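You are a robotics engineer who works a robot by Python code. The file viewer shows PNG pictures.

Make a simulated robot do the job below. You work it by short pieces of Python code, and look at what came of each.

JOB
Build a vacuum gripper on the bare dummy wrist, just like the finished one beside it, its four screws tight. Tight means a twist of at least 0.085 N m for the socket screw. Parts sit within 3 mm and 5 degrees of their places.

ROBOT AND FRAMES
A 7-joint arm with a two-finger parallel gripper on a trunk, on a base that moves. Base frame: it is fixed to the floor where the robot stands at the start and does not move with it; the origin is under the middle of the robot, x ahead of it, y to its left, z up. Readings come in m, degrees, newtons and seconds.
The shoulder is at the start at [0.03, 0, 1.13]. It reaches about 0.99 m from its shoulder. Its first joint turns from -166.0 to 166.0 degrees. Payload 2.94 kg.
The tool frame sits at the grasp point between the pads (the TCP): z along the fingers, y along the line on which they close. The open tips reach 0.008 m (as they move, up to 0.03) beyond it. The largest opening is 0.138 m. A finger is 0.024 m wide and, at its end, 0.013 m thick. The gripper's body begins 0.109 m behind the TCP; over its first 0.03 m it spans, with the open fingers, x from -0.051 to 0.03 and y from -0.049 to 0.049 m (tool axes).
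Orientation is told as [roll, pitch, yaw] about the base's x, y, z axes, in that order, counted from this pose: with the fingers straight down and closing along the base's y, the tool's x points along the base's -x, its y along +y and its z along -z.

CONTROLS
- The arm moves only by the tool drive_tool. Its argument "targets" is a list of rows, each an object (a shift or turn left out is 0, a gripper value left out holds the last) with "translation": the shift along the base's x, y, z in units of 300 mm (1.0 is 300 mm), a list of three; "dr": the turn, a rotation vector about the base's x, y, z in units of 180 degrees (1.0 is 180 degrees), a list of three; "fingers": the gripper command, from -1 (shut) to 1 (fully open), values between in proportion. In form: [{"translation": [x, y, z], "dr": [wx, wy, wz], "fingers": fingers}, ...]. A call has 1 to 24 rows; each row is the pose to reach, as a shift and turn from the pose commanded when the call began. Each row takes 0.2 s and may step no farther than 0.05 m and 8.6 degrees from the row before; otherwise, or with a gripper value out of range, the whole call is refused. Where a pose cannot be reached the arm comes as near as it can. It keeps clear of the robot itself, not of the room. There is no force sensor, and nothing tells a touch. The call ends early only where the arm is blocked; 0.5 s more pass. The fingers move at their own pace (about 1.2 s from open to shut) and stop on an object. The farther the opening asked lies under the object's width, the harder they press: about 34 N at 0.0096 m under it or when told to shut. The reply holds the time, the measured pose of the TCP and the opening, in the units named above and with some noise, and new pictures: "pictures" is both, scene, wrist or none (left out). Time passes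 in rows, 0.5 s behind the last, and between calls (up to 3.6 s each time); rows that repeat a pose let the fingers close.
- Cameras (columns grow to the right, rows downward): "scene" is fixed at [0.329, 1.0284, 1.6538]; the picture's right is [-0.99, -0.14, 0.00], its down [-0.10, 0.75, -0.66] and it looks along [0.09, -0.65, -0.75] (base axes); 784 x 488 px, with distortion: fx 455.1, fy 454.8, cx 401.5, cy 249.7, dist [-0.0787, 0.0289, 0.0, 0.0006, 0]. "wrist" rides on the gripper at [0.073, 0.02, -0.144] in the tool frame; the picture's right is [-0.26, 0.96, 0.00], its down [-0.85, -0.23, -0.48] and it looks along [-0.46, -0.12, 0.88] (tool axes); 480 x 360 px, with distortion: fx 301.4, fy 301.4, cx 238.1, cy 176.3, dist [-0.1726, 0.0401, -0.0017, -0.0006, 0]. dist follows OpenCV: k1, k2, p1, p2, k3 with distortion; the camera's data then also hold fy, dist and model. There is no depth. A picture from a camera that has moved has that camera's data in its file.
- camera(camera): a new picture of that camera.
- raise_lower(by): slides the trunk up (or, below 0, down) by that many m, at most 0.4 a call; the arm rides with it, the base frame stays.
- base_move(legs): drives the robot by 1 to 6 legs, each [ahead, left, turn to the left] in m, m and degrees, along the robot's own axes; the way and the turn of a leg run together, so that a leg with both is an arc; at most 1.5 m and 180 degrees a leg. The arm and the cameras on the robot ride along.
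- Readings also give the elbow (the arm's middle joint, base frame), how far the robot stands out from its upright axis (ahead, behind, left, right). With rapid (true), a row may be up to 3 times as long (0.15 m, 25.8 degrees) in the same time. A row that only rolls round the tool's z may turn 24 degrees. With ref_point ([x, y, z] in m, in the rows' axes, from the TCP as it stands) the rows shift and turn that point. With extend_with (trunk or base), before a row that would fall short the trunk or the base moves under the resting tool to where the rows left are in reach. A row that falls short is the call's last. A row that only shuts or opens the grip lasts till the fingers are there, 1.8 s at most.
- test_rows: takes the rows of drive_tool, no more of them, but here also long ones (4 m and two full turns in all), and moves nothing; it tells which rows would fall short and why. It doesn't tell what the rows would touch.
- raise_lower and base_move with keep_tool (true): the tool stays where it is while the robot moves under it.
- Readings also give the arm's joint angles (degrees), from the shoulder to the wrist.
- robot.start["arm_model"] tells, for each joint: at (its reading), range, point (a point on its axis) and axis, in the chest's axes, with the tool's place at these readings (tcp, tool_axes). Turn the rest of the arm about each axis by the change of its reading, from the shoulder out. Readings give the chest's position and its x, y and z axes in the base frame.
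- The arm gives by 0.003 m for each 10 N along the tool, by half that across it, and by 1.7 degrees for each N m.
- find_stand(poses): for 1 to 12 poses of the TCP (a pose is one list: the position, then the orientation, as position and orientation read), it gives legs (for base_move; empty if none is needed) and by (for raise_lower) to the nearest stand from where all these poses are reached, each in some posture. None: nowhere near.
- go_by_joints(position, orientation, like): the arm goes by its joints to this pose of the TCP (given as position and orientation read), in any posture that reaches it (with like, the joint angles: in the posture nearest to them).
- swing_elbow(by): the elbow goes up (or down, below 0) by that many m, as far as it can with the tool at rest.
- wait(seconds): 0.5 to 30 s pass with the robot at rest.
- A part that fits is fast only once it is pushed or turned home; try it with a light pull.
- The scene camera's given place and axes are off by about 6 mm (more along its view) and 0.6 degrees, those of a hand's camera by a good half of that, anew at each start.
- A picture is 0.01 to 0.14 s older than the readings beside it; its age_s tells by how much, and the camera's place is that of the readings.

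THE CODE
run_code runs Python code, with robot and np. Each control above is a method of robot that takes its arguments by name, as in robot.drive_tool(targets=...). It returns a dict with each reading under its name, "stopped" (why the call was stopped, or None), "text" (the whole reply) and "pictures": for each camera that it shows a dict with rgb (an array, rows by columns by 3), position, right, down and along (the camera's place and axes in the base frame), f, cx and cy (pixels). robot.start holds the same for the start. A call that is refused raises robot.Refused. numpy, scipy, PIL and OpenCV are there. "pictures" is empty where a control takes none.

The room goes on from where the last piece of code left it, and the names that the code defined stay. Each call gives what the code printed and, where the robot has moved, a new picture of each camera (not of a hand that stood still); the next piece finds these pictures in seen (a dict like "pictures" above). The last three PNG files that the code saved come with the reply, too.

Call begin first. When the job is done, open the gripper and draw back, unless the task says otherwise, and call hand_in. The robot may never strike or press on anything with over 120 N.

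Request:
begin()

```text
The code runs in /workdir/runs/start0.
clock: 0.0
position: [0.1611, 0.4196, 1.1571]
orientation: [0.0, 0.1, -0.1]
opening: 0.1378
joint angles: [-33.9, 12.1, 45.4, 94.7, -8.8, 76.9, 80.7]
elbow: [0.0992, 0.0754, 1.4782]
trunk travel left (down, up): [-0.35, 0.104]
robot x, y, heading: [-0.0009, -0.001, 0.1]
stands out: [0.283, 0.283, 0.511, 0.283]
chest position: [-0.0, 0.0004, 1.1308]
chest axes: [[1.0, 0.0, 0.0], [0.0, 1.0, 0.0], [0.0, 0.0, 1.0]]
at 0 s; pictures: scene, wrist
```

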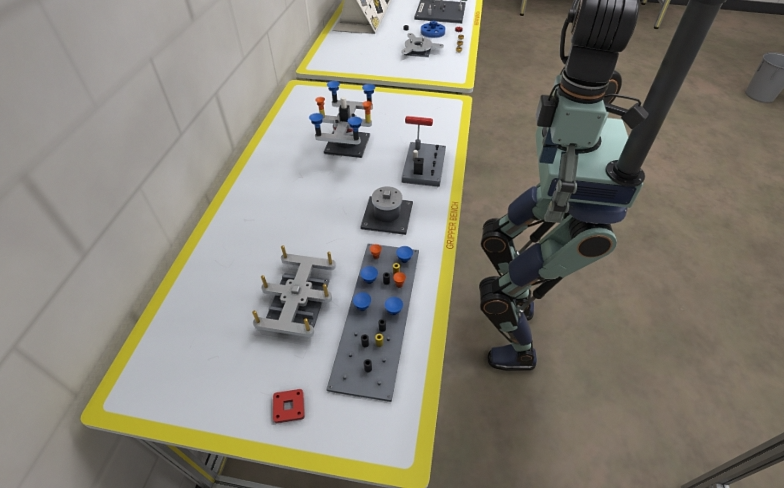

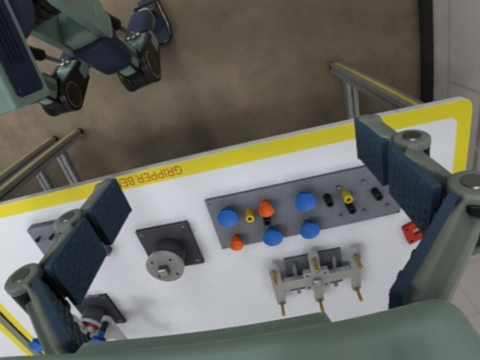

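```python
import json, cv2
from PIL import Image
s=robot.start
print(s.keys())
print(s['text'])
print(s['arm_model'])
for k,v in s['pictures'].items():
    print(k,{a:b for a,b in v.items() if a!='rgb'})
im=s['pictures']['scene']['rgb']
Image.fromarray(im[60:260,280:480]).resize((1000,1000),Image.BICUBIC).save('a.png')
Image.fromarray(im[230:440,230:440]).resize((1050,1050),Image.BICUBIC).save('b.png')
import os; print(os.getcwd(), os.listdir('.'))
```

```text
dict_keys(['stopped', 'text', 'clock', 'position', 'orientation', 'opening', 'joint angles', 'elbow', 'trunk travel left (down, up)', 'robot x, y, heading', 'stands out', 'chest position', 'chest axes', 'pictures', 'arm_model'])
clock: 0.0
position: [0.1611, 0.4196, 1.1571]
orientation: [0.0, 0.1, -0.1]
opening: 0.1378
joint angles: [-33.9, 12.1, 45.4, 94.7, -8.8, 76.9, 80.7]
elbow: [0.0992, 0.0754, 1.4782]
trunk travel left (down, up): [-0.35, 0.104]
robot x, y, heading: [-0.0009, -0.001, 0.1]
stands out: [0.283, 0.283, 0.511, 0.283]
chest position: [-0.0, 0.0004, 1.1308]
chest axes: [[1.0, 0.0, 0.0], [0.0, 1.0, 0.0], [0.0, 0.0, 1.0]]
{'at': [-33.86, 12.09, 45.43, 94.67, -8.82, 76.92, 80.67], 'range': [[-164.0, 164.0], [-84.0, 118.0], [-147.0, 147.0], [2.0, 147.0], [-164.0, 164.0], [-115.0, 115.0], [-172.0, 172.0]], 'point': [[0.03, 0.0, -0.14], [0.03, 0.0, 0.0], [0.0488, 0.0126, 0.1056], [0.0985, 0.0753, 0.347], [0.1226, 0.1897, 0.3546], [0.1603, 0.4184, 0.3008], [0.1603, 0.4184, 0.2308]], 'axis': [[0.0, 0.0, -1.0], [-0.5572, 0.8304, 0.0], [0.1739, 0.1167, 0.9778], [-0.9695, 0.1946, 0.1492], [0.1582, 0.9612, -0.2261], [-0.9867, 0.1623, -0.0001], [0.0001, 0.0002, -1.0]], 'slides': [False, False, False, False, False, False, False], 'tcp': [0.1603, 0.4185, 0.0288], 'tool_axes': [[-1.0, 0.0001, -0.0001], [0.0001, 1.0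, 0.0002], [0.0001, 0.0002, -1.0]]}
scene {'position': array([0.329 , 1.0284, 1.6538]), 'right': array([-0.9906, -0.1366,  0.    ]), 'down': array([-0.1028,  0.7453, -0.6587]), 'along': array([ 0.09  , -0.6526, -0.7524]), 'f': 455.1, 'cx': 401.5, 'cy': 249.7, 'fy': 454.8, 'dist': array([-0.0787,  0.0289,  0.    ,  0.0006,  0.    ]), 'model': 'radial', 'age_s': 0.023}
wrist {'position': array([0.087 , 0.439 , 1.3021]), 'right': array([ 2.622e-01,  9.650e-01, -4.000e-04]), 'down': array([ 0.848 , -0.2303,  0.4774]), 'along': array([ 0.4606, -0.1255, -0.8787]), 'f': 301.4, 'cx': 238.1, 'cy': 176.3, 'fy': 301.4, 'dist': array([-0.1726,  0.0401, -0.0017, -0.0006,  0.    ]), 'model': 'radial', 'age_s': 0.037}
/workdir/runs/start0 ['now.json', '.link', '.new', 'a.png', '.mark', '.shown', 'printed.txt', 'pics', 'b.png']
at 0 s; pictures: a.png, b.png
```

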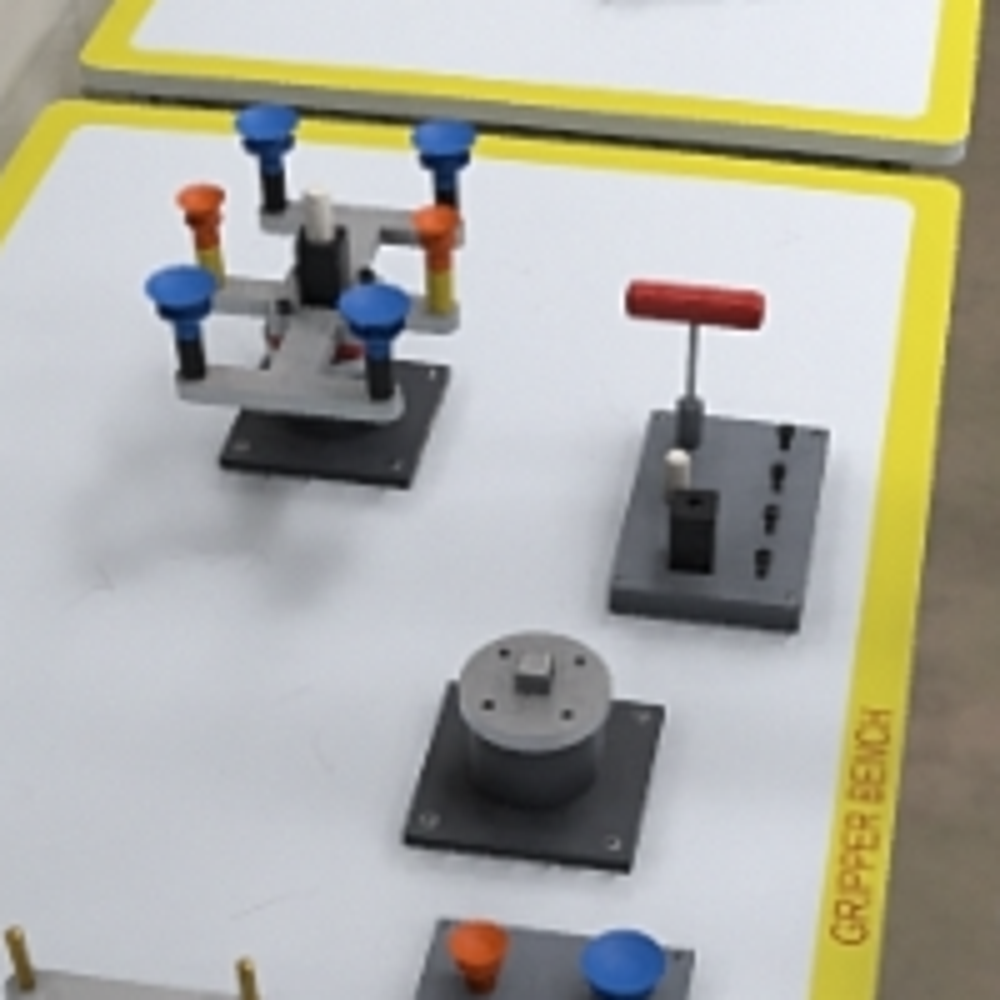

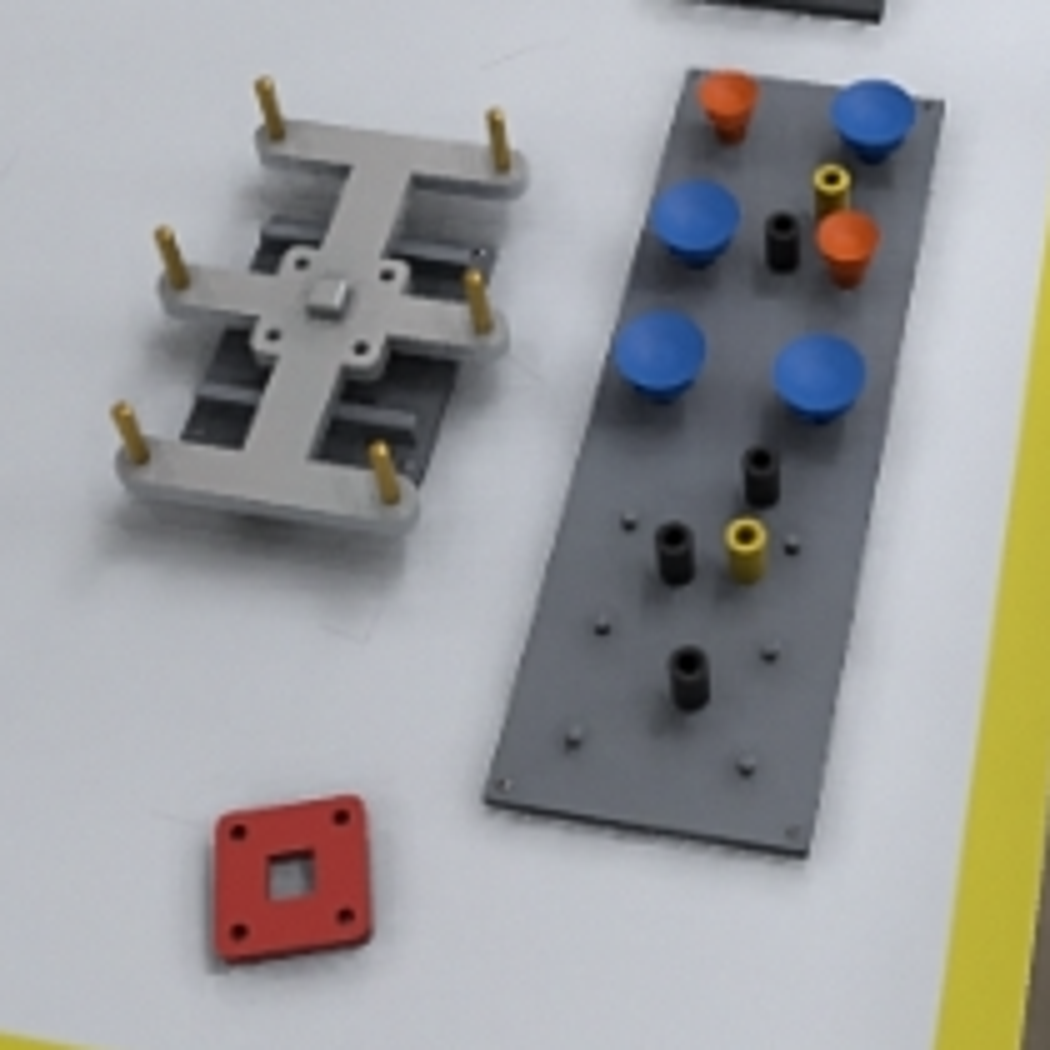

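```python
src = r'''
import numpy as np, cv2, json, pickle
from PIL import Image, ImageDraw
from scipy.spatial.transform import Rotation as Rot
from scipy.optimize import least_squares
np.set_printoptions(precision=4, suppress=True, linewidth=150)
R0=np.diag([-1.,1.,-1.])
def ori2R(o): return Rot.from_euler('xyz',o,degrees=True).as_matrix()@R0
def R2ori(R): return Rot.from_matrix(R@R0.T).as_euler('xyz',degrees=True)
def Kof(p): return np.array([[p['f'],0,p['cx']],[0,p['fy'],p['cy']],[0,0,1.]])
def Rc(p): return np.array([p['right'],p['down'],p['along']],float)
def proj(p,X):
    X=np.atleast_2d(np.array(X,float)); c=(X-p['position'])@Rc(p).T
    x=c[:,0]/c[:,2]; y=c[:,1]/c[:,2]; k1,k2,p1,p2,k3=p['dist']; r2=x*x+y*y
    d=1+k1*r2+k2*r2*r2+k3*r2**3
    xd=x*d+2*p1*x*y+p2*(r2+2*x*x); yd=y*d+p1*(r2+2*y*y)+2*p2*x*y
    return np.stack([p['f']*xd+p['cx'],p['fy']*yd+p['cy']],1)
def ray(p,uv):
    uv=np.array(uv,float).reshape(-1,1,2)
    n=cv2.undistortPointsIter(uv,Kof(p),np.array(p['dist'],float),None,None,(3,50,1e-10)).reshape(-1,2)
    d=np.c_[n,np.ones(len(n))]@Rc(p)
    return d/np.linalg.norm(d,axis=1,keepdims=True)
def onz(p,uv,z):
    d=ray(p,uv); t=(z-p['position'][2])/d[:,2]
    return p['position']+d*t[:,None]
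def tri(obs):
    A=np.zeros((3,3)); b=np.zeros(3)
    for p,uv in obs:
        d=ray(p,uv)[0]; M=np.eye(3)-np.outer(d,d); A+=M; b+=M@p['position']
    X=np.linalg.solve(A,b)
    return X,[np.round(proj(p,X)[0]-uv,1) for p,uv in obs]
def crop(p,box,k,name,marks=None,grid=0,gamma=1.0):
    im=p['rgb'] if isinstance(p,dict) else p
    x0,y0,x1,y1=[int(b) for b in box]
    x0=max(x0,0);y0=max(y0,0);x1=min(x1,im.shape[1]);y1=min(y1,im.shape[0])
    a=im[y0:y1,x0:x1]
    if gamma!=1: a=(255*(a/255.)**gamma).astype(np.uint8)
    I=Image.fromarray(a).resize(((x1-x0)*k,(y1-y0)*k),Image.BICUBIC)
    D=ImageDraw.Draw(I)
    if grid:
        for x in range(-(-x0//grid)*grid,x1,grid):
            X=(x-x0+.5)*k; D.line([X,0,X,8],fill=(0,255,0)); D.text((X+2,8),str(x),fill=(0,255,0))
        for y in range(-(-y0//grid)*grid,y1,grid):
            Y=(y-y0+.5)*k; D.line([0,Y,8,Y],fill=(0,255,0)); D.text((10,Y-4),str(y),fill=(0,255,0))
    if marks is not None:
        for u,v in marks:
            X=(u-x0+.5)*k;Y=(v-y0+.5)*k
            D.ellipse([X-1.5,Y-1.5,X+1.5,Y+1.5],fill=(0,255,0))
    if name: I.save(name)
    return I
'''
open('h.py','w').write(src); exec(src)
S0=robot.start['pictures']['scene']; W0=robot.start['pictures']['wrist']
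print(tri([(S0,(386.5,192.5)),(W0,(164,271))]))
print(tri([(S0,(404.5,253.5)),(W0,(228,217))]))
print(tri([(S0,(418.5,250.2)),(W0,(206,200))]))
print(tri([(S0,(411.8,201.5)),(W0,(136,231))]))
print(tri([(S0,(295.5,289)),(W0,(316,284))]))
crop(W0,(0,140,480,360),3,'a.png',grid=20)
```

```text
(array([0.4839, 0.174 , 0.8774]), [array([0.5, 1.6]), array([-1.1,  1.9])])
(array([0.4172, 0.328 , 0.831 ]), [array([0.5, 0.8]), array([-0.4,  1. ])])
(array([0.3864, 0.2902, 0.8034]), [array([0.7, 1.1]), array([-0.7,  1.6])])
(array([0.425 , 0.1156, 0.8014]), [array([0.5, 1.2]), array([-0.9,  1.5])])
(array([0.6432, 0.4704, 0.8408]), [array([0.1, 0.1]), array([-0. ,  0.1])])
at 0 s; pictures: a.png
```

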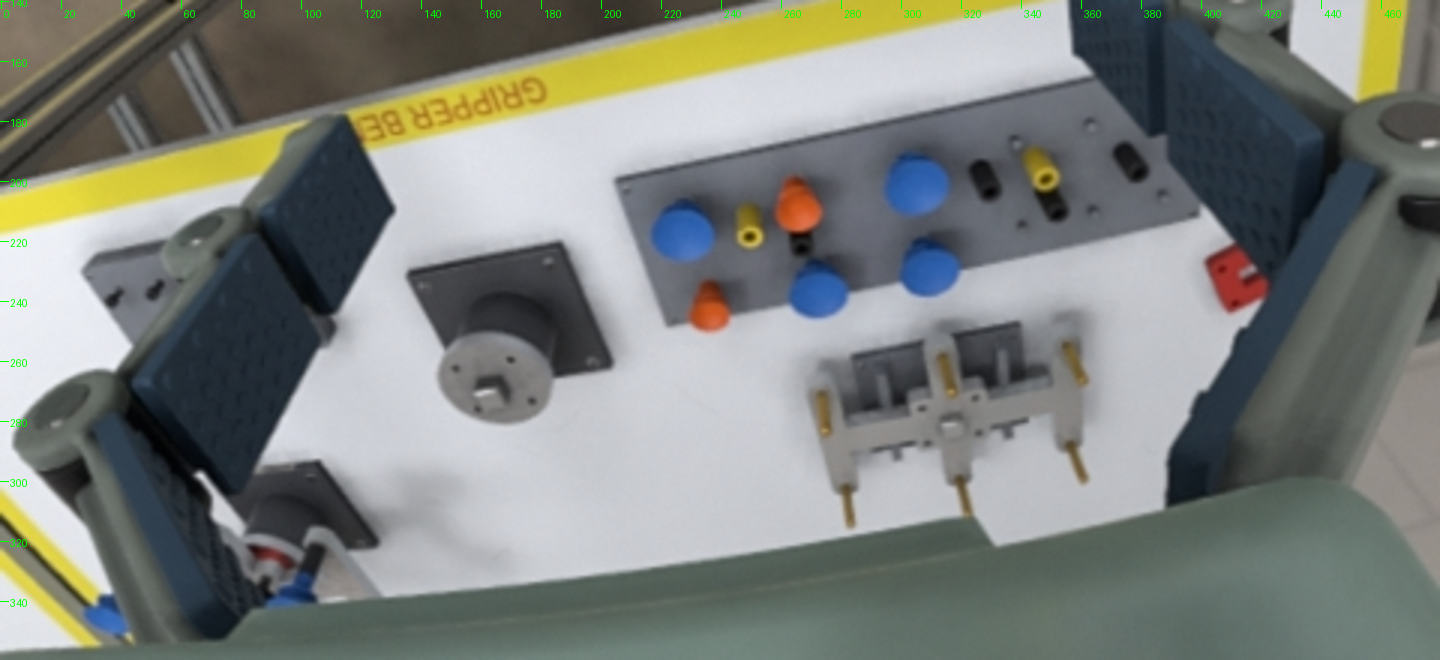

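```python
pts={'red':((288,406),0.805),'finished base':((346,144),0.80),'fin cupA':((316,117),0.95),'fin cupD':((369,87),0.95),'key':((419,121),0.93),'keybase':((417,149),0.82),'ejector':((418,160),0.85),'screw1':((437,148),0.83),'screw4':((432,172),0.83),'edge1':((470,100),0.795),'edge2':((430,480),0.795),'far1':((287,82),0.795),'far2':((82,420),0.795),'spacer far':((368,363),0.825)}
for k,(uv,z) in pts.items(): print(k,onz(S0,uv,z)[0])
print(robot.find_stand(poses=[[0.48,0.17,0.9,0,0,0],[0.62,0.7,0.81,0,0,0],[0.64,0.47,0.83,0,0,0],[0.42,-0.05,0.83,0,0,0],[0.45,0.6,0.82,0,0,0]]))
print([m for m in dir(robot) if not m.startswith('_')])
```

```text
red [0.5925 0.7187 0.805 ]
finished base [ 0.665  -0.1272  0.8   ]
fin cupA [ 0.7175 -0.0382  0.95  ]
fin cupD [ 0.6009 -0.2198  0.95  ]
key [ 0.4328 -0.0866  0.93  ]
keybase [ 0.4377 -0.1039  0.82  ]
ejector [ 0.4251 -0.0118  0.85  ]
screw1 [ 0.3774 -0.1037  0.83  ]
screw4 [0.3819 0.0116 0.83  ]
edge1 [ 0.2866 -0.4545  0.795 ]
edge2 [0.3084 0.811  0.795 ]
far1 [ 0.9772 -0.4944  0.795 ]
far2 [0.9888 0.8061 0.795 ]
spacer far [0.4533 0.6166 0.825 ]
{'stopped': None, 'text': 'legs: [[0.15, 0.375, 0.0]]\nby: 0.0', 'legs': [[0.15, 0.375, 0.0]], 'by': 0.0, 'pictures': {}}
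['Refused', 'start']
at 0 s; pictures: scene, wrist
```

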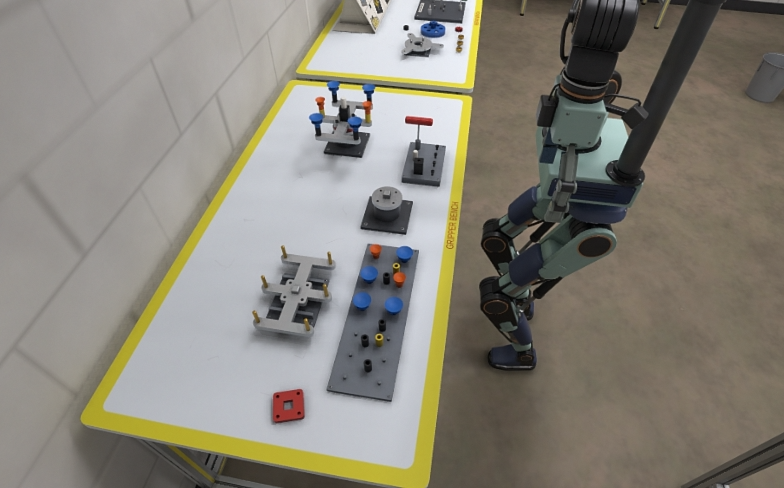

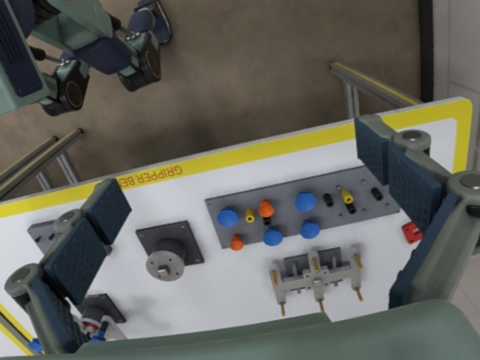

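```python
import time
t=time.time()
rs=[robot.camera(camera='wrist') for i in range(8)]
print(time.time()-t, rs[0]['text'])
for r in rs: print(r.get('position'),r.get('orientation'),r.get('joint angles'),r['pictures']['wrist']['position'],r['pictures']['wrist']['along'])
rs=[robot.wait(seconds=0.5) for i in range(6)]
print(rs[0]['text'])
for r in rs: print(r.get('position'),r.get('orientation'),r.get('opening'),r.get('joint angles'),r['chest position'],r['robot x, y, heading'])
print(time.time()-t)
```

```text
10.450608730316162 taken
None None None [0.087  0.439  1.3021] [ 0.4606 -0.1255 -0.8787]
None None None [0.087  0.439  1.3021] [ 0.4606 -0.1255 -0.8787]
None None None [0.087  0.439  1.3021] [ 0.4606 -0.1255 -0.8787]
None None None [0.087  0.439  1.3021] [ 0.4606 -0.1255 -0.8787]
None None None [0.087  0.439  1.3021] [ 0.4606 -0.1255 -0.8787]
None None None [0.087  0.439  1.3021] [ 0.4606 -0.1255 -0.8787]
None None None [0.087  0.439  1.3021] [ 0.4606 -0.1255 -0.8787]
None None None [0.087  0.439  1.3021] [ 0.4606 -0.1255 -0.8787]
clock: 0.5
position: [0.1612, 0.4195, 1.157]
orientation: [0.0, 0.1, -0.1]
opening: 0.1378
joint angles: [-33.9, 12.1, 45.4, 94.7, -8.8, 76.9, 80.7]
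elbow: [0.0992, 0.0754, 1.4782]
trunk travel left (down, up): [-0.35, 0.104]
robot x, y, heading: [-0.0009, -0.001, 0.1]
stands out: [0.283, 0.283, 0.511, 0.283]
chest position: [-0.0, 0.0004, 1.1308]
chest axes: [[1.0, 0.0, 0.0], [0.0, 1.0, 0.0], [0.0, 0.0, 1.0]]
[0.1612, 0.4195, 1.157] [0.0, 0.1, -0.1] 0.1378 [-33.9, 12.1, 45.4, 94.7, -8.8, 76.9, 80.7] [-0.0, 0.0004, 1.1308] [-0.0009, -0.001, 0.1]
[0.1611, 0.4196, 1.157] [0.0, 0.1, -0.1] 0.1378 [-33.9, 12.1, 45.4, 94.7, -8.8, 76.9, 80.7] [-0.0, 0.0004, 1.1308] [-0.0009, -0.001, 0.1]
[0.1611, 0.4196, 1.157] [0.0, 0.1, -0.1] 0.1378 [-33.9, 12.1, 45.4, 94.7, -8.8, 76.9, 80.7] [-0.0, 0.0004, 1.1308] [-0.0009, -0.001, 0.1]
[0.1611, 0.4196, 1.157] [0.0, 0.1, -0.1] 0.1378 [-33.9, 12.1, 45.4, 94.7, -8.8, 76.9, 80.7] [-0.0, 0.0004, 1.1308] [-0.0009, -0.001, 0.1]
[0.1611, 0.4196, 1.157] [0.0, 0.1, -0.1] 0.1378 [-33.9, 12.1, 45.4, 94.7, -8.8, 76.9, 80.7] [-0.0, 0.0004, 1.1308] [-0.0009, -0.001, 0.1]
[0.1611, 0.4196, 1.157] [0.0, 0.1, -0.1] 0.1378 [-33.9, 12.1, 45.4, 94.7, -8.8, 76.9, 80.7] [-0.0, 0.0004, 1.1308] [-0.0009, -0.001, 0.1]
13.747032403945923
at 3 s; pictures: scene, wrist
```

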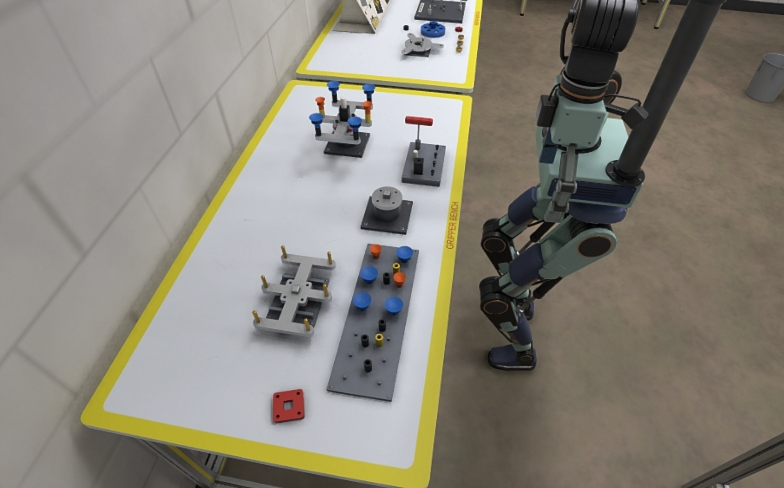

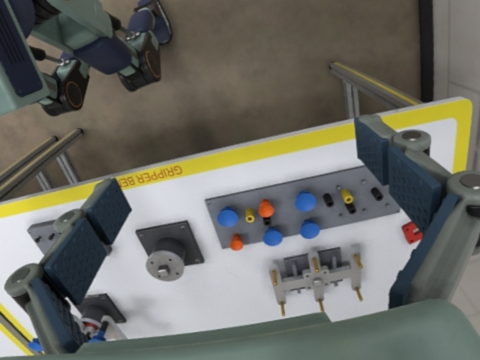

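```python
src2 = r'''
class St: pass
try: st
except NameError:
    st=St(); st.r=robot.wait(seconds=0.5); st.C=np.array(st.r['position']); st.CR=ori2R(st.r['orientation']); st.f=1.0; st.log=[]
    PICS={}
def P(): return np.array(st.r['position'])
def RR(): return ori2R(st.r['orientation'])
def show(tag=''):
    r=st.r
    e=(P()-st.C)*1000; er=np.degrees(Rot.from_matrix(RR()@st.CR.T).as_rotvec())
    print(tag,'pos',r['position'],'ori',r['orientation'],'open',r['opening'],'err mm',np.round(e,1),'deg',np.round(er,1),'q',r['joint angles'],'chest',r['chest position'][2],('STOP '+str(r['stopped'])) if r['stopped'] else '')
def resync():
    st.C=P(); st.CR=RR()
def rows(poses,pictures=None,**kw):
    # poses: list of (pos,R,f) absolute commanded
    for i in range(0,len(poses),24):
        ch=poses[i:i+24]; T=[]
        for p,R,f in ch:
            T.append({'translation':[float(a) for a in (np.array(p)-st.C)/0.3],'dr':[float(a) for a in Rot.from_matrix(R@st.CR.T).as_rotvec()/np.pi],'fingers':float(f)})
        r=robot.drive_tool(targets=T,**kw); st.r=r
        st.C=np.array(ch[-1][0],float); st.CR=ch[-1][1].copy(); st.f=ch[-1][2]
        if r['stopped']:
            print('STOPPED:',r['stopped']); show(); resync(); raise RuntimeError('stopped')
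    return st.r
def seg(p0,Ra,p1,Rb,f,step=0.035,astep=7.0):
    p0=np.array(p0,float);p1=np.array(p1,float)
    rv=Rot.from_matrix(Rb@Ra.T).as_rotvec()
    n=int(max(1,np.ceil(np.linalg.norm(p1-p0)/step-1e-6),np.ceil(np.degrees(np.linalg.norm(rv))/astep-1e-6)))
    return [(p0+(p1-p0)*k/n,Rot.from_rotvec(rv*k/n).as_matrix()@Ra,f) for k in range(1,n+1)]
def toR(o):
    if o is None: return st.CR
    o=np.array(o,float)
    if o.shape==(): return ori2R([0,0,float(o)])
    return ori2R(o) if o.shape==(3,) else o
def go(p=None,o=None,f=None,step=0.035,astep=7.0,hold=0,v=True):
    p=st.C.copy() if p is None else np.array(p,float); R=toR(o); f=st.f if f is None else f
    L=seg(st.C,st.CR,p,R,f,step,astep); L+= [L[-1]]*hold
    rows(L)
    if v: show('go')
def rel(d,**kw): go(st.C+np.array(d,float),**kw)
def w2f(w): return float(np.clip(w/0.138*2-1,-1,1))
def grip(w,v=True):
    f=w2f(w); rows([(st.C,st.CR,f)]*2)
    if v: show('grip')
def snap(name,cam='wrist',n=1):
    ps=[robot.camera(camera=cam)['pictures'][cam] for i in range(n)]
    p=dict(ps[-1])
    if n>1: p['rgb']=np.mean([q['rgb'].astype(float) for q in ps],0).round().astype(np.uint8)
    p['tcp']=P(); p['R']=RR(); p['opening']=st.r['opening']; p['q']=st.r['joint angles']; p['cam']=cam
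    PICS[name]=p; pickle.dump(p,open('pic_%s.pkl'%name,'wb'))
    return p
def test(poses):
    T=[{'translation':[float(a) for a in (np.array(p)-st.C)/0.3],'dr':[float(a) for a in Rot.from_matrix(toR(o)@st.CR.T).as_rotvec()/np.pi]} for p,o in poses]
    print(robot.test_rows(targets=T)['text'])
'''
open('h2.py','w').write(src2); exec(src2)
test([([0.45,0.3,1.15],0),([0.55,0.0,1.12],0),([0.62,-0.13,1.08],0)])
go([0.45,0.3,1.15],0)
go([0.55,0.0,1.12],0)
go([0.62,-0.13,1.08],0)
p=snap('fin1'); crop(p,(0,0,480,360),3,'a.png',grid=20)
```

```text
every row is in reach
go pos [0.4485, 0.2993, 1.1505] ori [0.1, 0.2, 0.0] open 0.1378 err mm [-1.5 -0.7  0.5] deg [ 0.1  0.2 -0. ] q [-13.2, 24.2, 31.7, 78.6, -12.4, 80.8, 44.6] chest 1.1308 
go pos [0.5492, -0.0019, 1.1212] ori [0.2, 0.1, 0.0] open 0.1378 err mm [-0.8 -1.9  1.2] deg [ 0.2  0.1 -0. ] q [16.9, 24.3, 23.4, 81.5, -9.5, 76.2, 6.8] chest 1.1304 
go pos [0.6201, -0.1308, 1.0826] ori [0.2, 0.1, -0.1] open 0.1378 err mm [ 0.1 -0.8  2.6] deg [ 0.2  0.1 -0.1] q [23.8, 40.5, 20.9, 61.9, -13.5, 80.0, -5.1] chest 1.1307
at 10 s; pictures: scene, wrist, a.png
```

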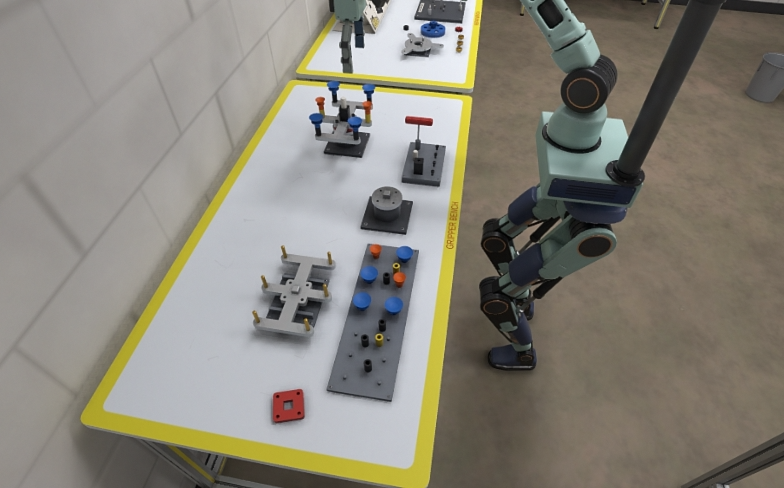

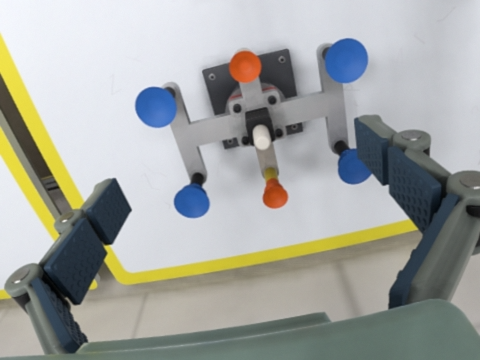

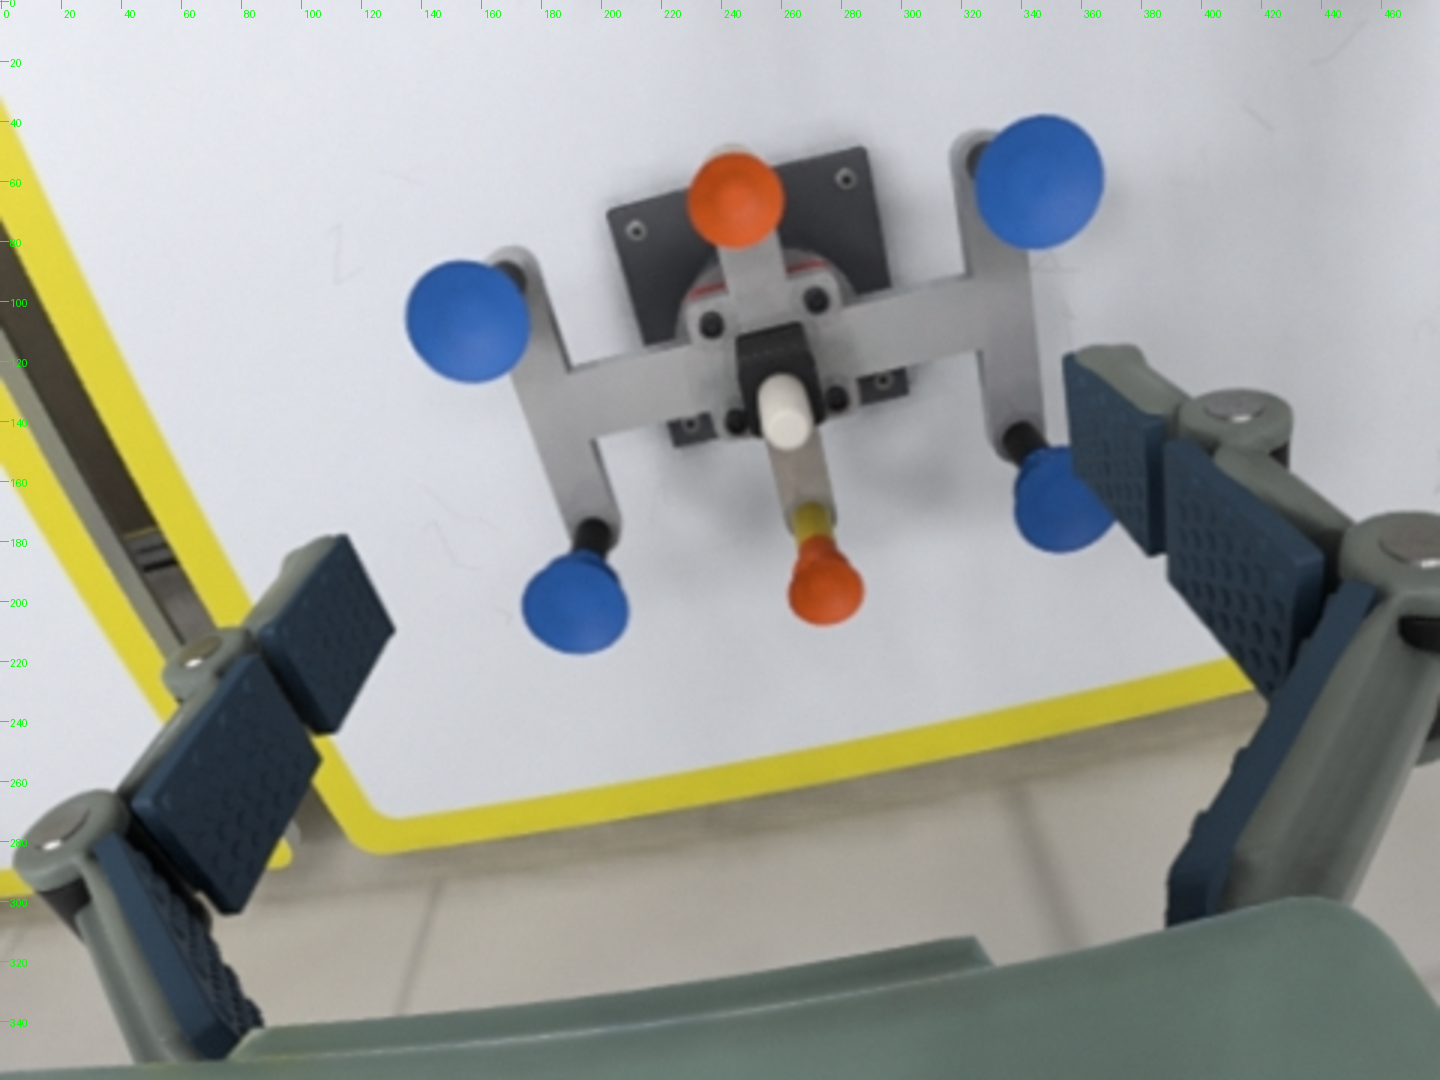

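```python
p=PICS['fin1']
for a,b in [((344,60),(355.5,121.5)),((155,106),(369,87)),((245,66),(367.5,104)),((261,141),(343.5,100))]:
    print(tri([(p,a),(S0,b)]))
go([0.55,-0.13,1.04],[0,0,0])
p=snap('fin2'); crop(p,(100,60,400,330),4,'a.png',grid=20)
go([0.53,-0.13,1.00],[0,-25,0])
p=snap('fin3'); crop(p,(80,20,420,300),4,'b.png',grid=20)
```

```text
(array([ 0.6014, -0.0278,  0.9513]), [array([0.4, 1.1]), array([0.3, 0.1])])
(array([ 0.5961, -0.2029,  0.9594]), [array([0.6, 1.1]), array([0.4, 0.1])])
(array([ 0.5845, -0.1152,  0.955 ]), [array([0.4, 0.8]), array([0.3, 0. ])])
(array([ 0.6548, -0.1181,  0.9605]), [array([0.4, 1.2]), array([0.4, 0.2])])
go pos [0.5499, -0.1312, 1.0398] ori [0.1, -0.2, 0.1] open 0.1378 err mm [-0.1 -1.2 -0.2] deg [ 0.1 -0.2  0.1] q [29.1, 30.1, 21.0, 86.2, -11.4, 65.6, -5.9] chest 1.1307 
go pos [0.5288, -0.1313, 1.0015] ori [-0.1, -25.1, 0.0] open 0.1378 err mm [-1.2 -1.3  1.5] deg [-0.1 -0.1 -0. ] q [42.6, 17.4, 27.0, 118.5, -0.1, 21.9, -18.3] chest 1.1307
at 12 s; pictures: scene, wrist, a.png, b.png
```

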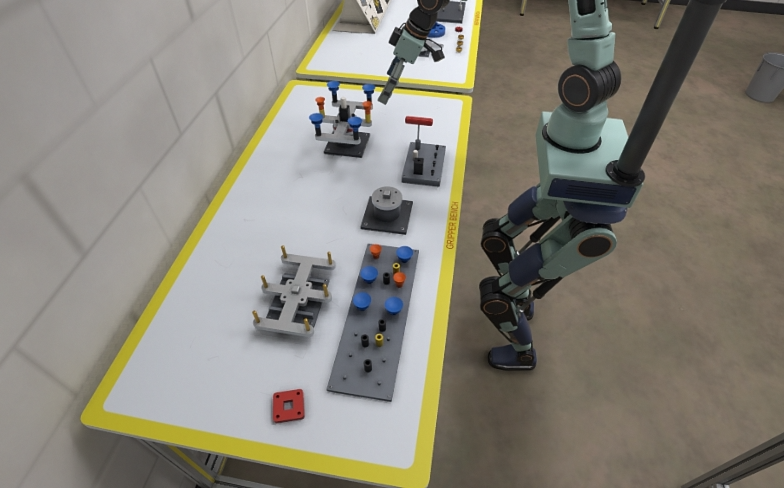

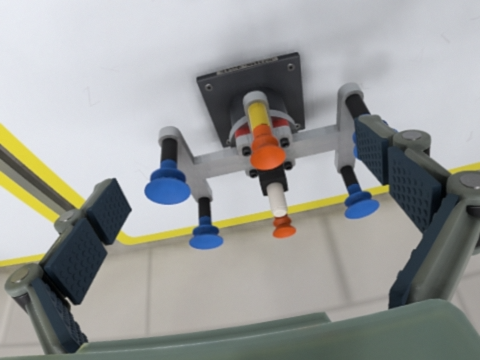

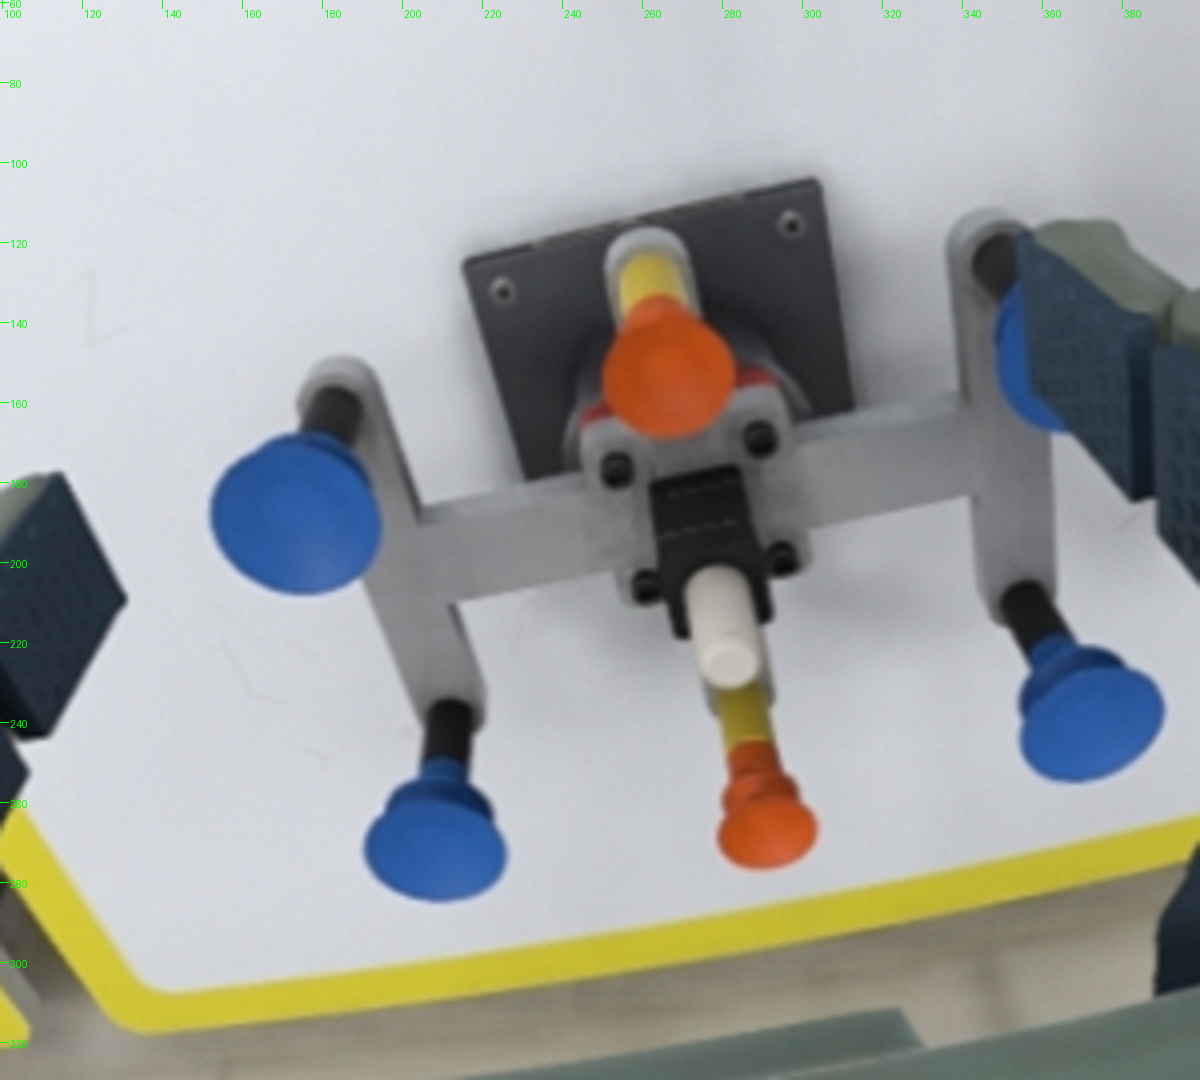

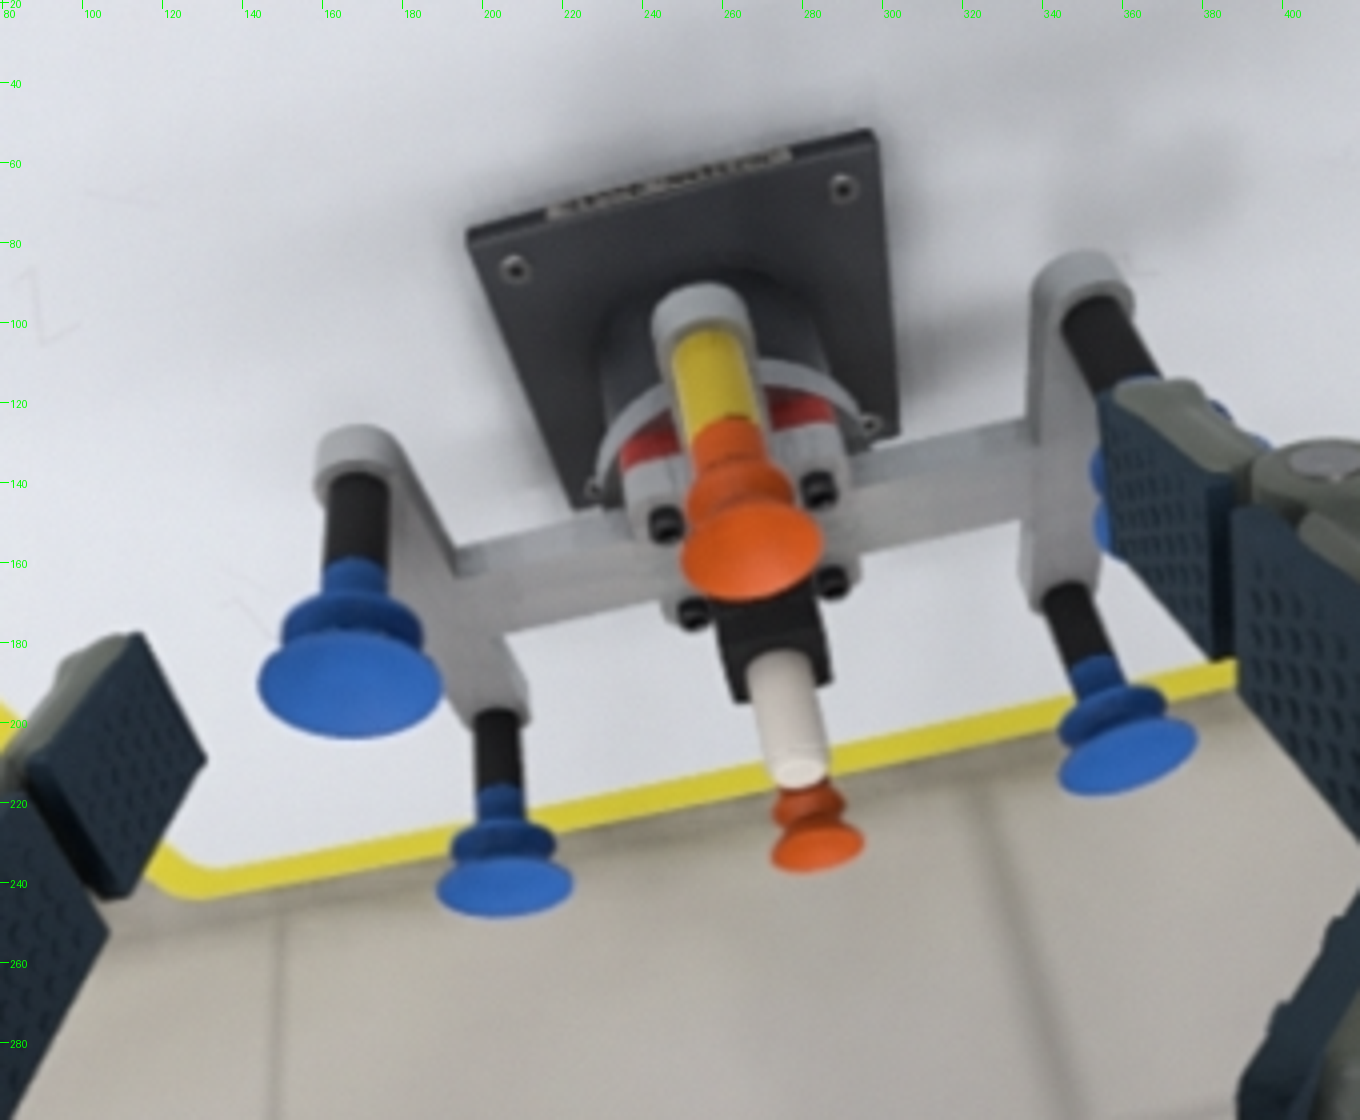

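```python
go([0.55,-0.05,1.06],[0,0,0])
go([0.60,0.04,1.03],[0,0,-75])
go([0.62,0.03,1.0],[0,-25,-75])
p=snap('fin4'); crop(p,(80,20,420,300),4,'a.png',grid=20)
go([0.55,0.03,1.05],[0,0,-40])
go([0.38,-0.05,1.02],[0,0,0])
p=snap('st1'); crop(p,(80,0,420,280),4,'b.png',grid=20)
```

```text
go pos [0.5477, -0.0504, 1.0615] ori [-0.1, 0.2, -0.1] open 0.1378 err mm [-2.3 -0.4  1.5] deg [-0.1  0.2 -0.1] q [22.8, 27.3, 23.8, 87.4, -11.5, 68.0, 3.1] chest 1.1308 
go pos [0.5999, 0.0388, 1.0319] ori [-0.3, 0.0, -75.0] open 0.1378 err mm [-0.1 -1.2  1.9] deg [-0.1  0.3 -0. ] q [0.9, 35.3, 7.6, 77.2, -4.8, 68.0, 82.1] chest 1.1309 
go pos [0.6196, 0.0289, 1.0011] ori [-0.2, -25.3, -74.8] open 0.1378 err mm [-0.4 -1.1  1.1] deg [-0.3  0.1  0.1] q [-14.9, 39.2, -1.3, 79.6, -27.4, 63.6, 101.5] chest 1.1303 
go pos [0.549, 0.0301, 1.0522] ori [0.3, -0.1, -39.8] open 0.1378 err mm [-1.   0.1  2.2] deg [ 0.2 -0.3  0.2] q [7.8, 26.2, 14.9, 89.0, -7.1, 65.4, 48.3] chest 1.1303 
go pos [0.3787, -0.0495, 1.0214] ori [0.0, -0.3, 0.1] open 0.1378 err mm [-1.3  0.5  1.4] deg [ 0.  -0.3  0.1] q [24.6, 3.7, 16.8, 125.3, -1.3, 50.9, -7.1] chest 1.1303
at 20 s; pictures: scene, wrist, a.png, b.png
```

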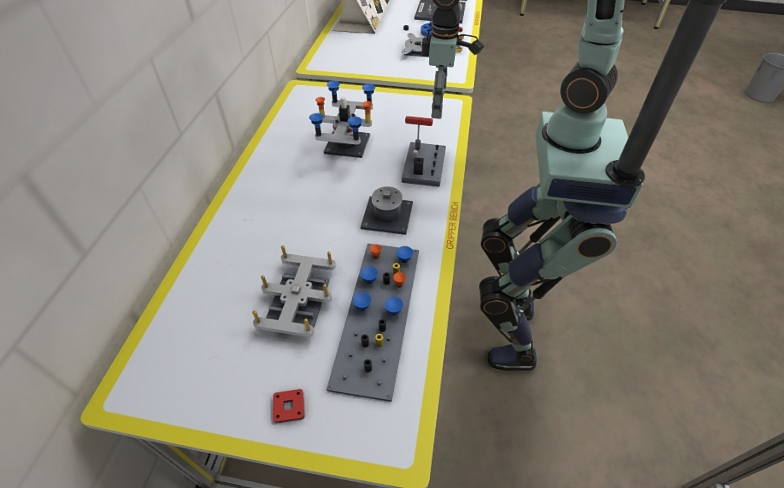

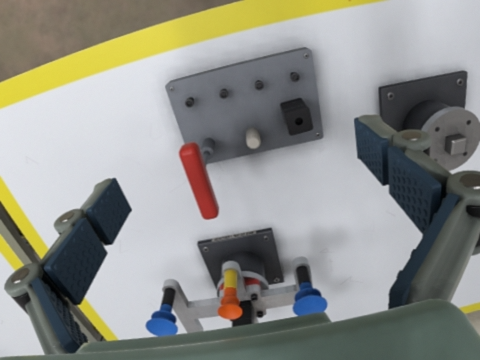

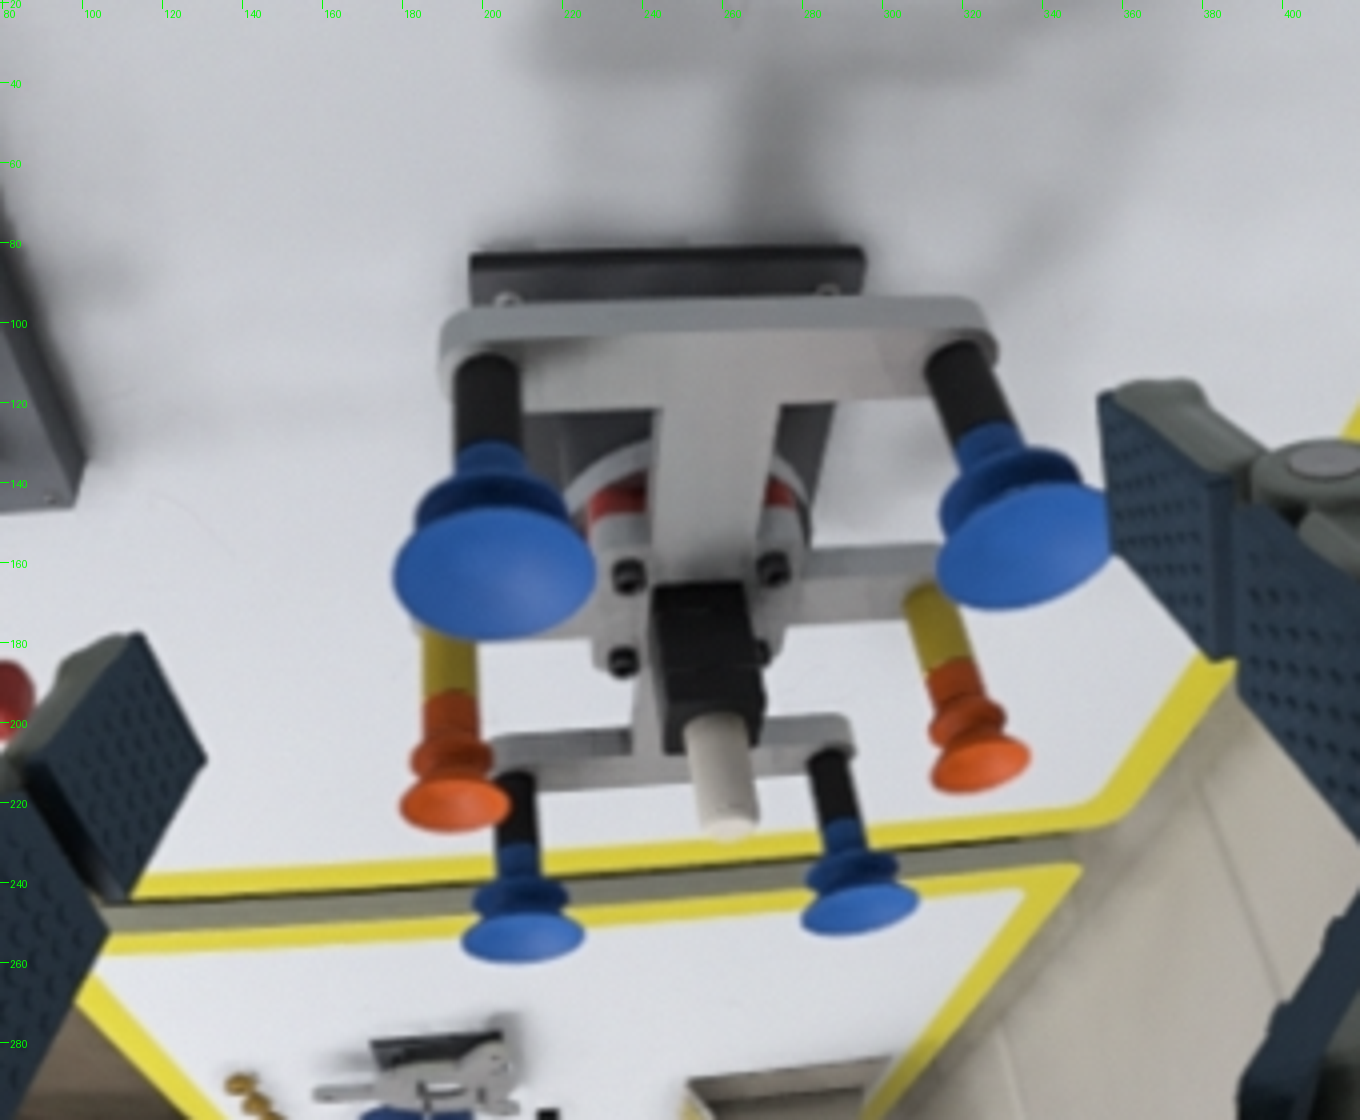

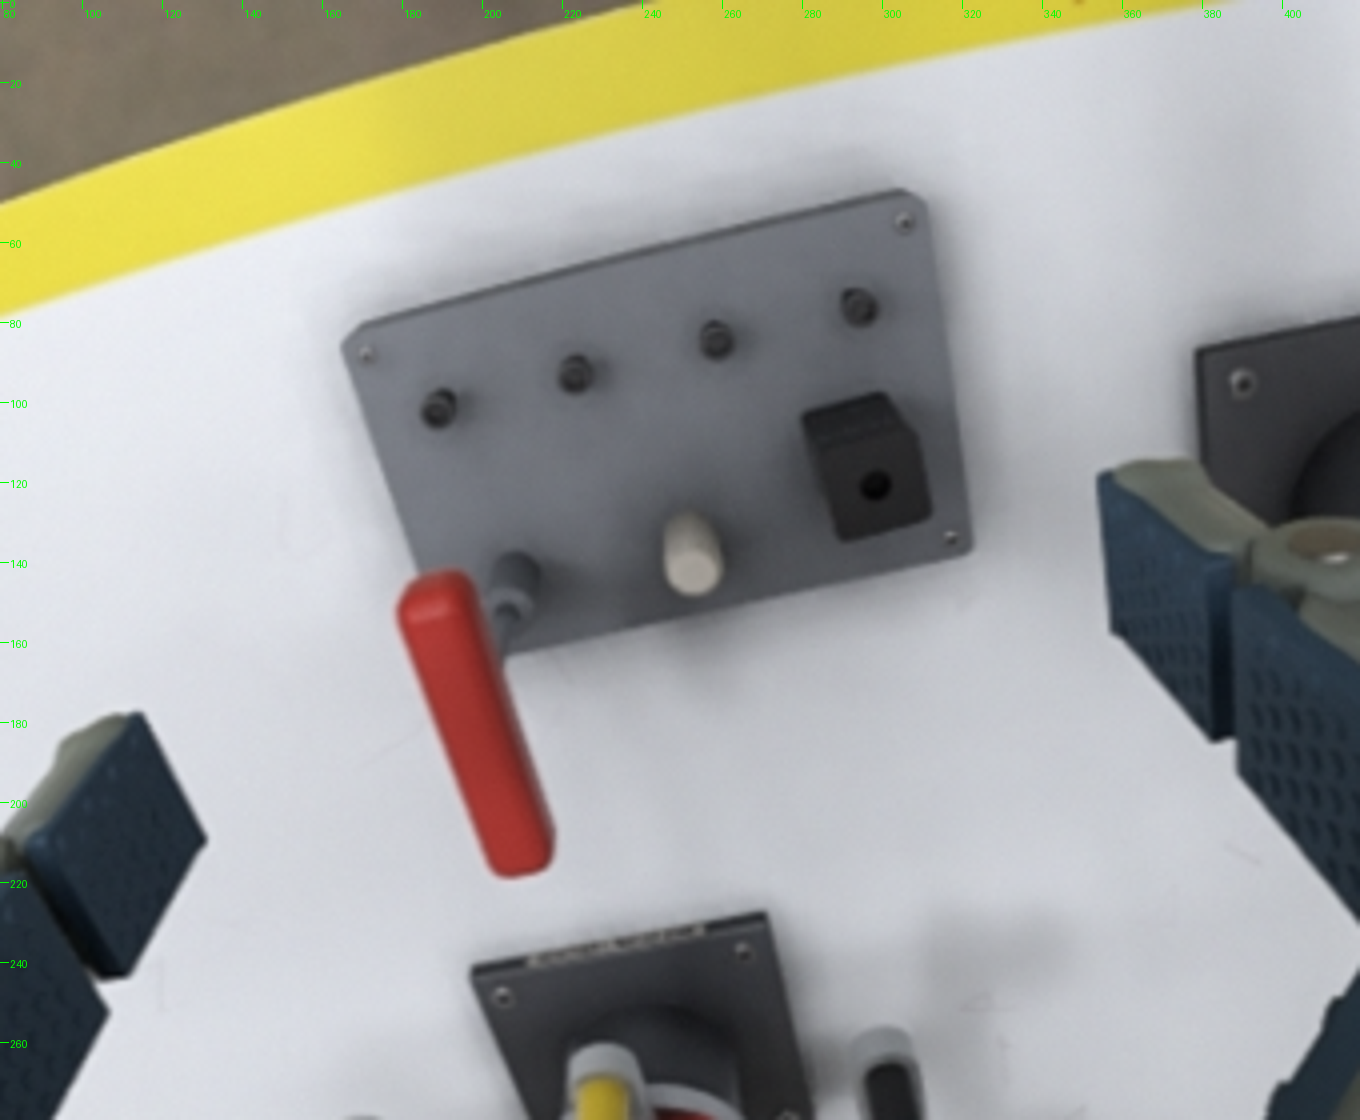

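```python
p=PICS['st1']
print(onz(p,[(240,0),(80,50),(160,23)],0.80))
print(onz(W0,[(200,153),(400,113),(20,200)],0.80))
go([0.40,0.05,1.10],0)
r=robot.base_move(legs=[[-0.005,0.33,0]]); st.r=r; print(r['text']); resync()
print(robot.find_stand(poses=[[0.48,0.17,0.9,0,0,0],[0.595,0.72,0.81,0,0,0],[0.595,0.72,0.95,0,0,0],[0.64,0.47,0.83,0,0,0],[0.38,-0.1,0.83,0,0,0],[0.45,0.6,0.82,0,0,0]])['text'])
```

```text
[[ 0.286  -0.0223  0.8   ]
 [ 0.2821 -0.2193  0.8   ]
 [ 0.2845 -0.1152  0.8   ]]
[[ 0.2853  0.3129  0.8   ]
 [ 0.3019  0.6821  0.8   ]
 [ 0.2827 -0.111   0.8   ]]
go pos [0.3992, 0.048, 1.1019] ori [-0.3, -0.1, 0.0] open 0.1378 err mm [-0.8 -2.   1.9] deg [-0.3 -0.1 -0. ] q [15.7, 1.0, 23.8, 113.7, -0.8, 65.4, 8.5] chest 1.1303 
clock: 25.2
position: [0.3942, 0.378, 1.1023]
orientation: [-0.2, 0.0, 0.0]
opening: 0.1378
joint angles: [15.8, 1.0, 23.7, 113.8, -0.6, 65.3, 8.1]
elbow: [0.0645, 0.3346, 1.4868]
trunk travel left (down, up): [-0.35, 0.104]
robot x, y, heading: [-0.0054, 0.3308, -0.2]
stands out: [0.45, 0.283, 0.283, 0.283]
chest position: [-0.0047, 0.3306, 1.1291]
chest axes: [[1.0, -0.001, 0.0001], [0.001, 1.0, 0.0004], [-0.0001, -0.0004, 1.0]]
legs: [[0.15, 0.075, 0.0]]
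by: 0.0
at 25 s; pictures: scene, wrist
```

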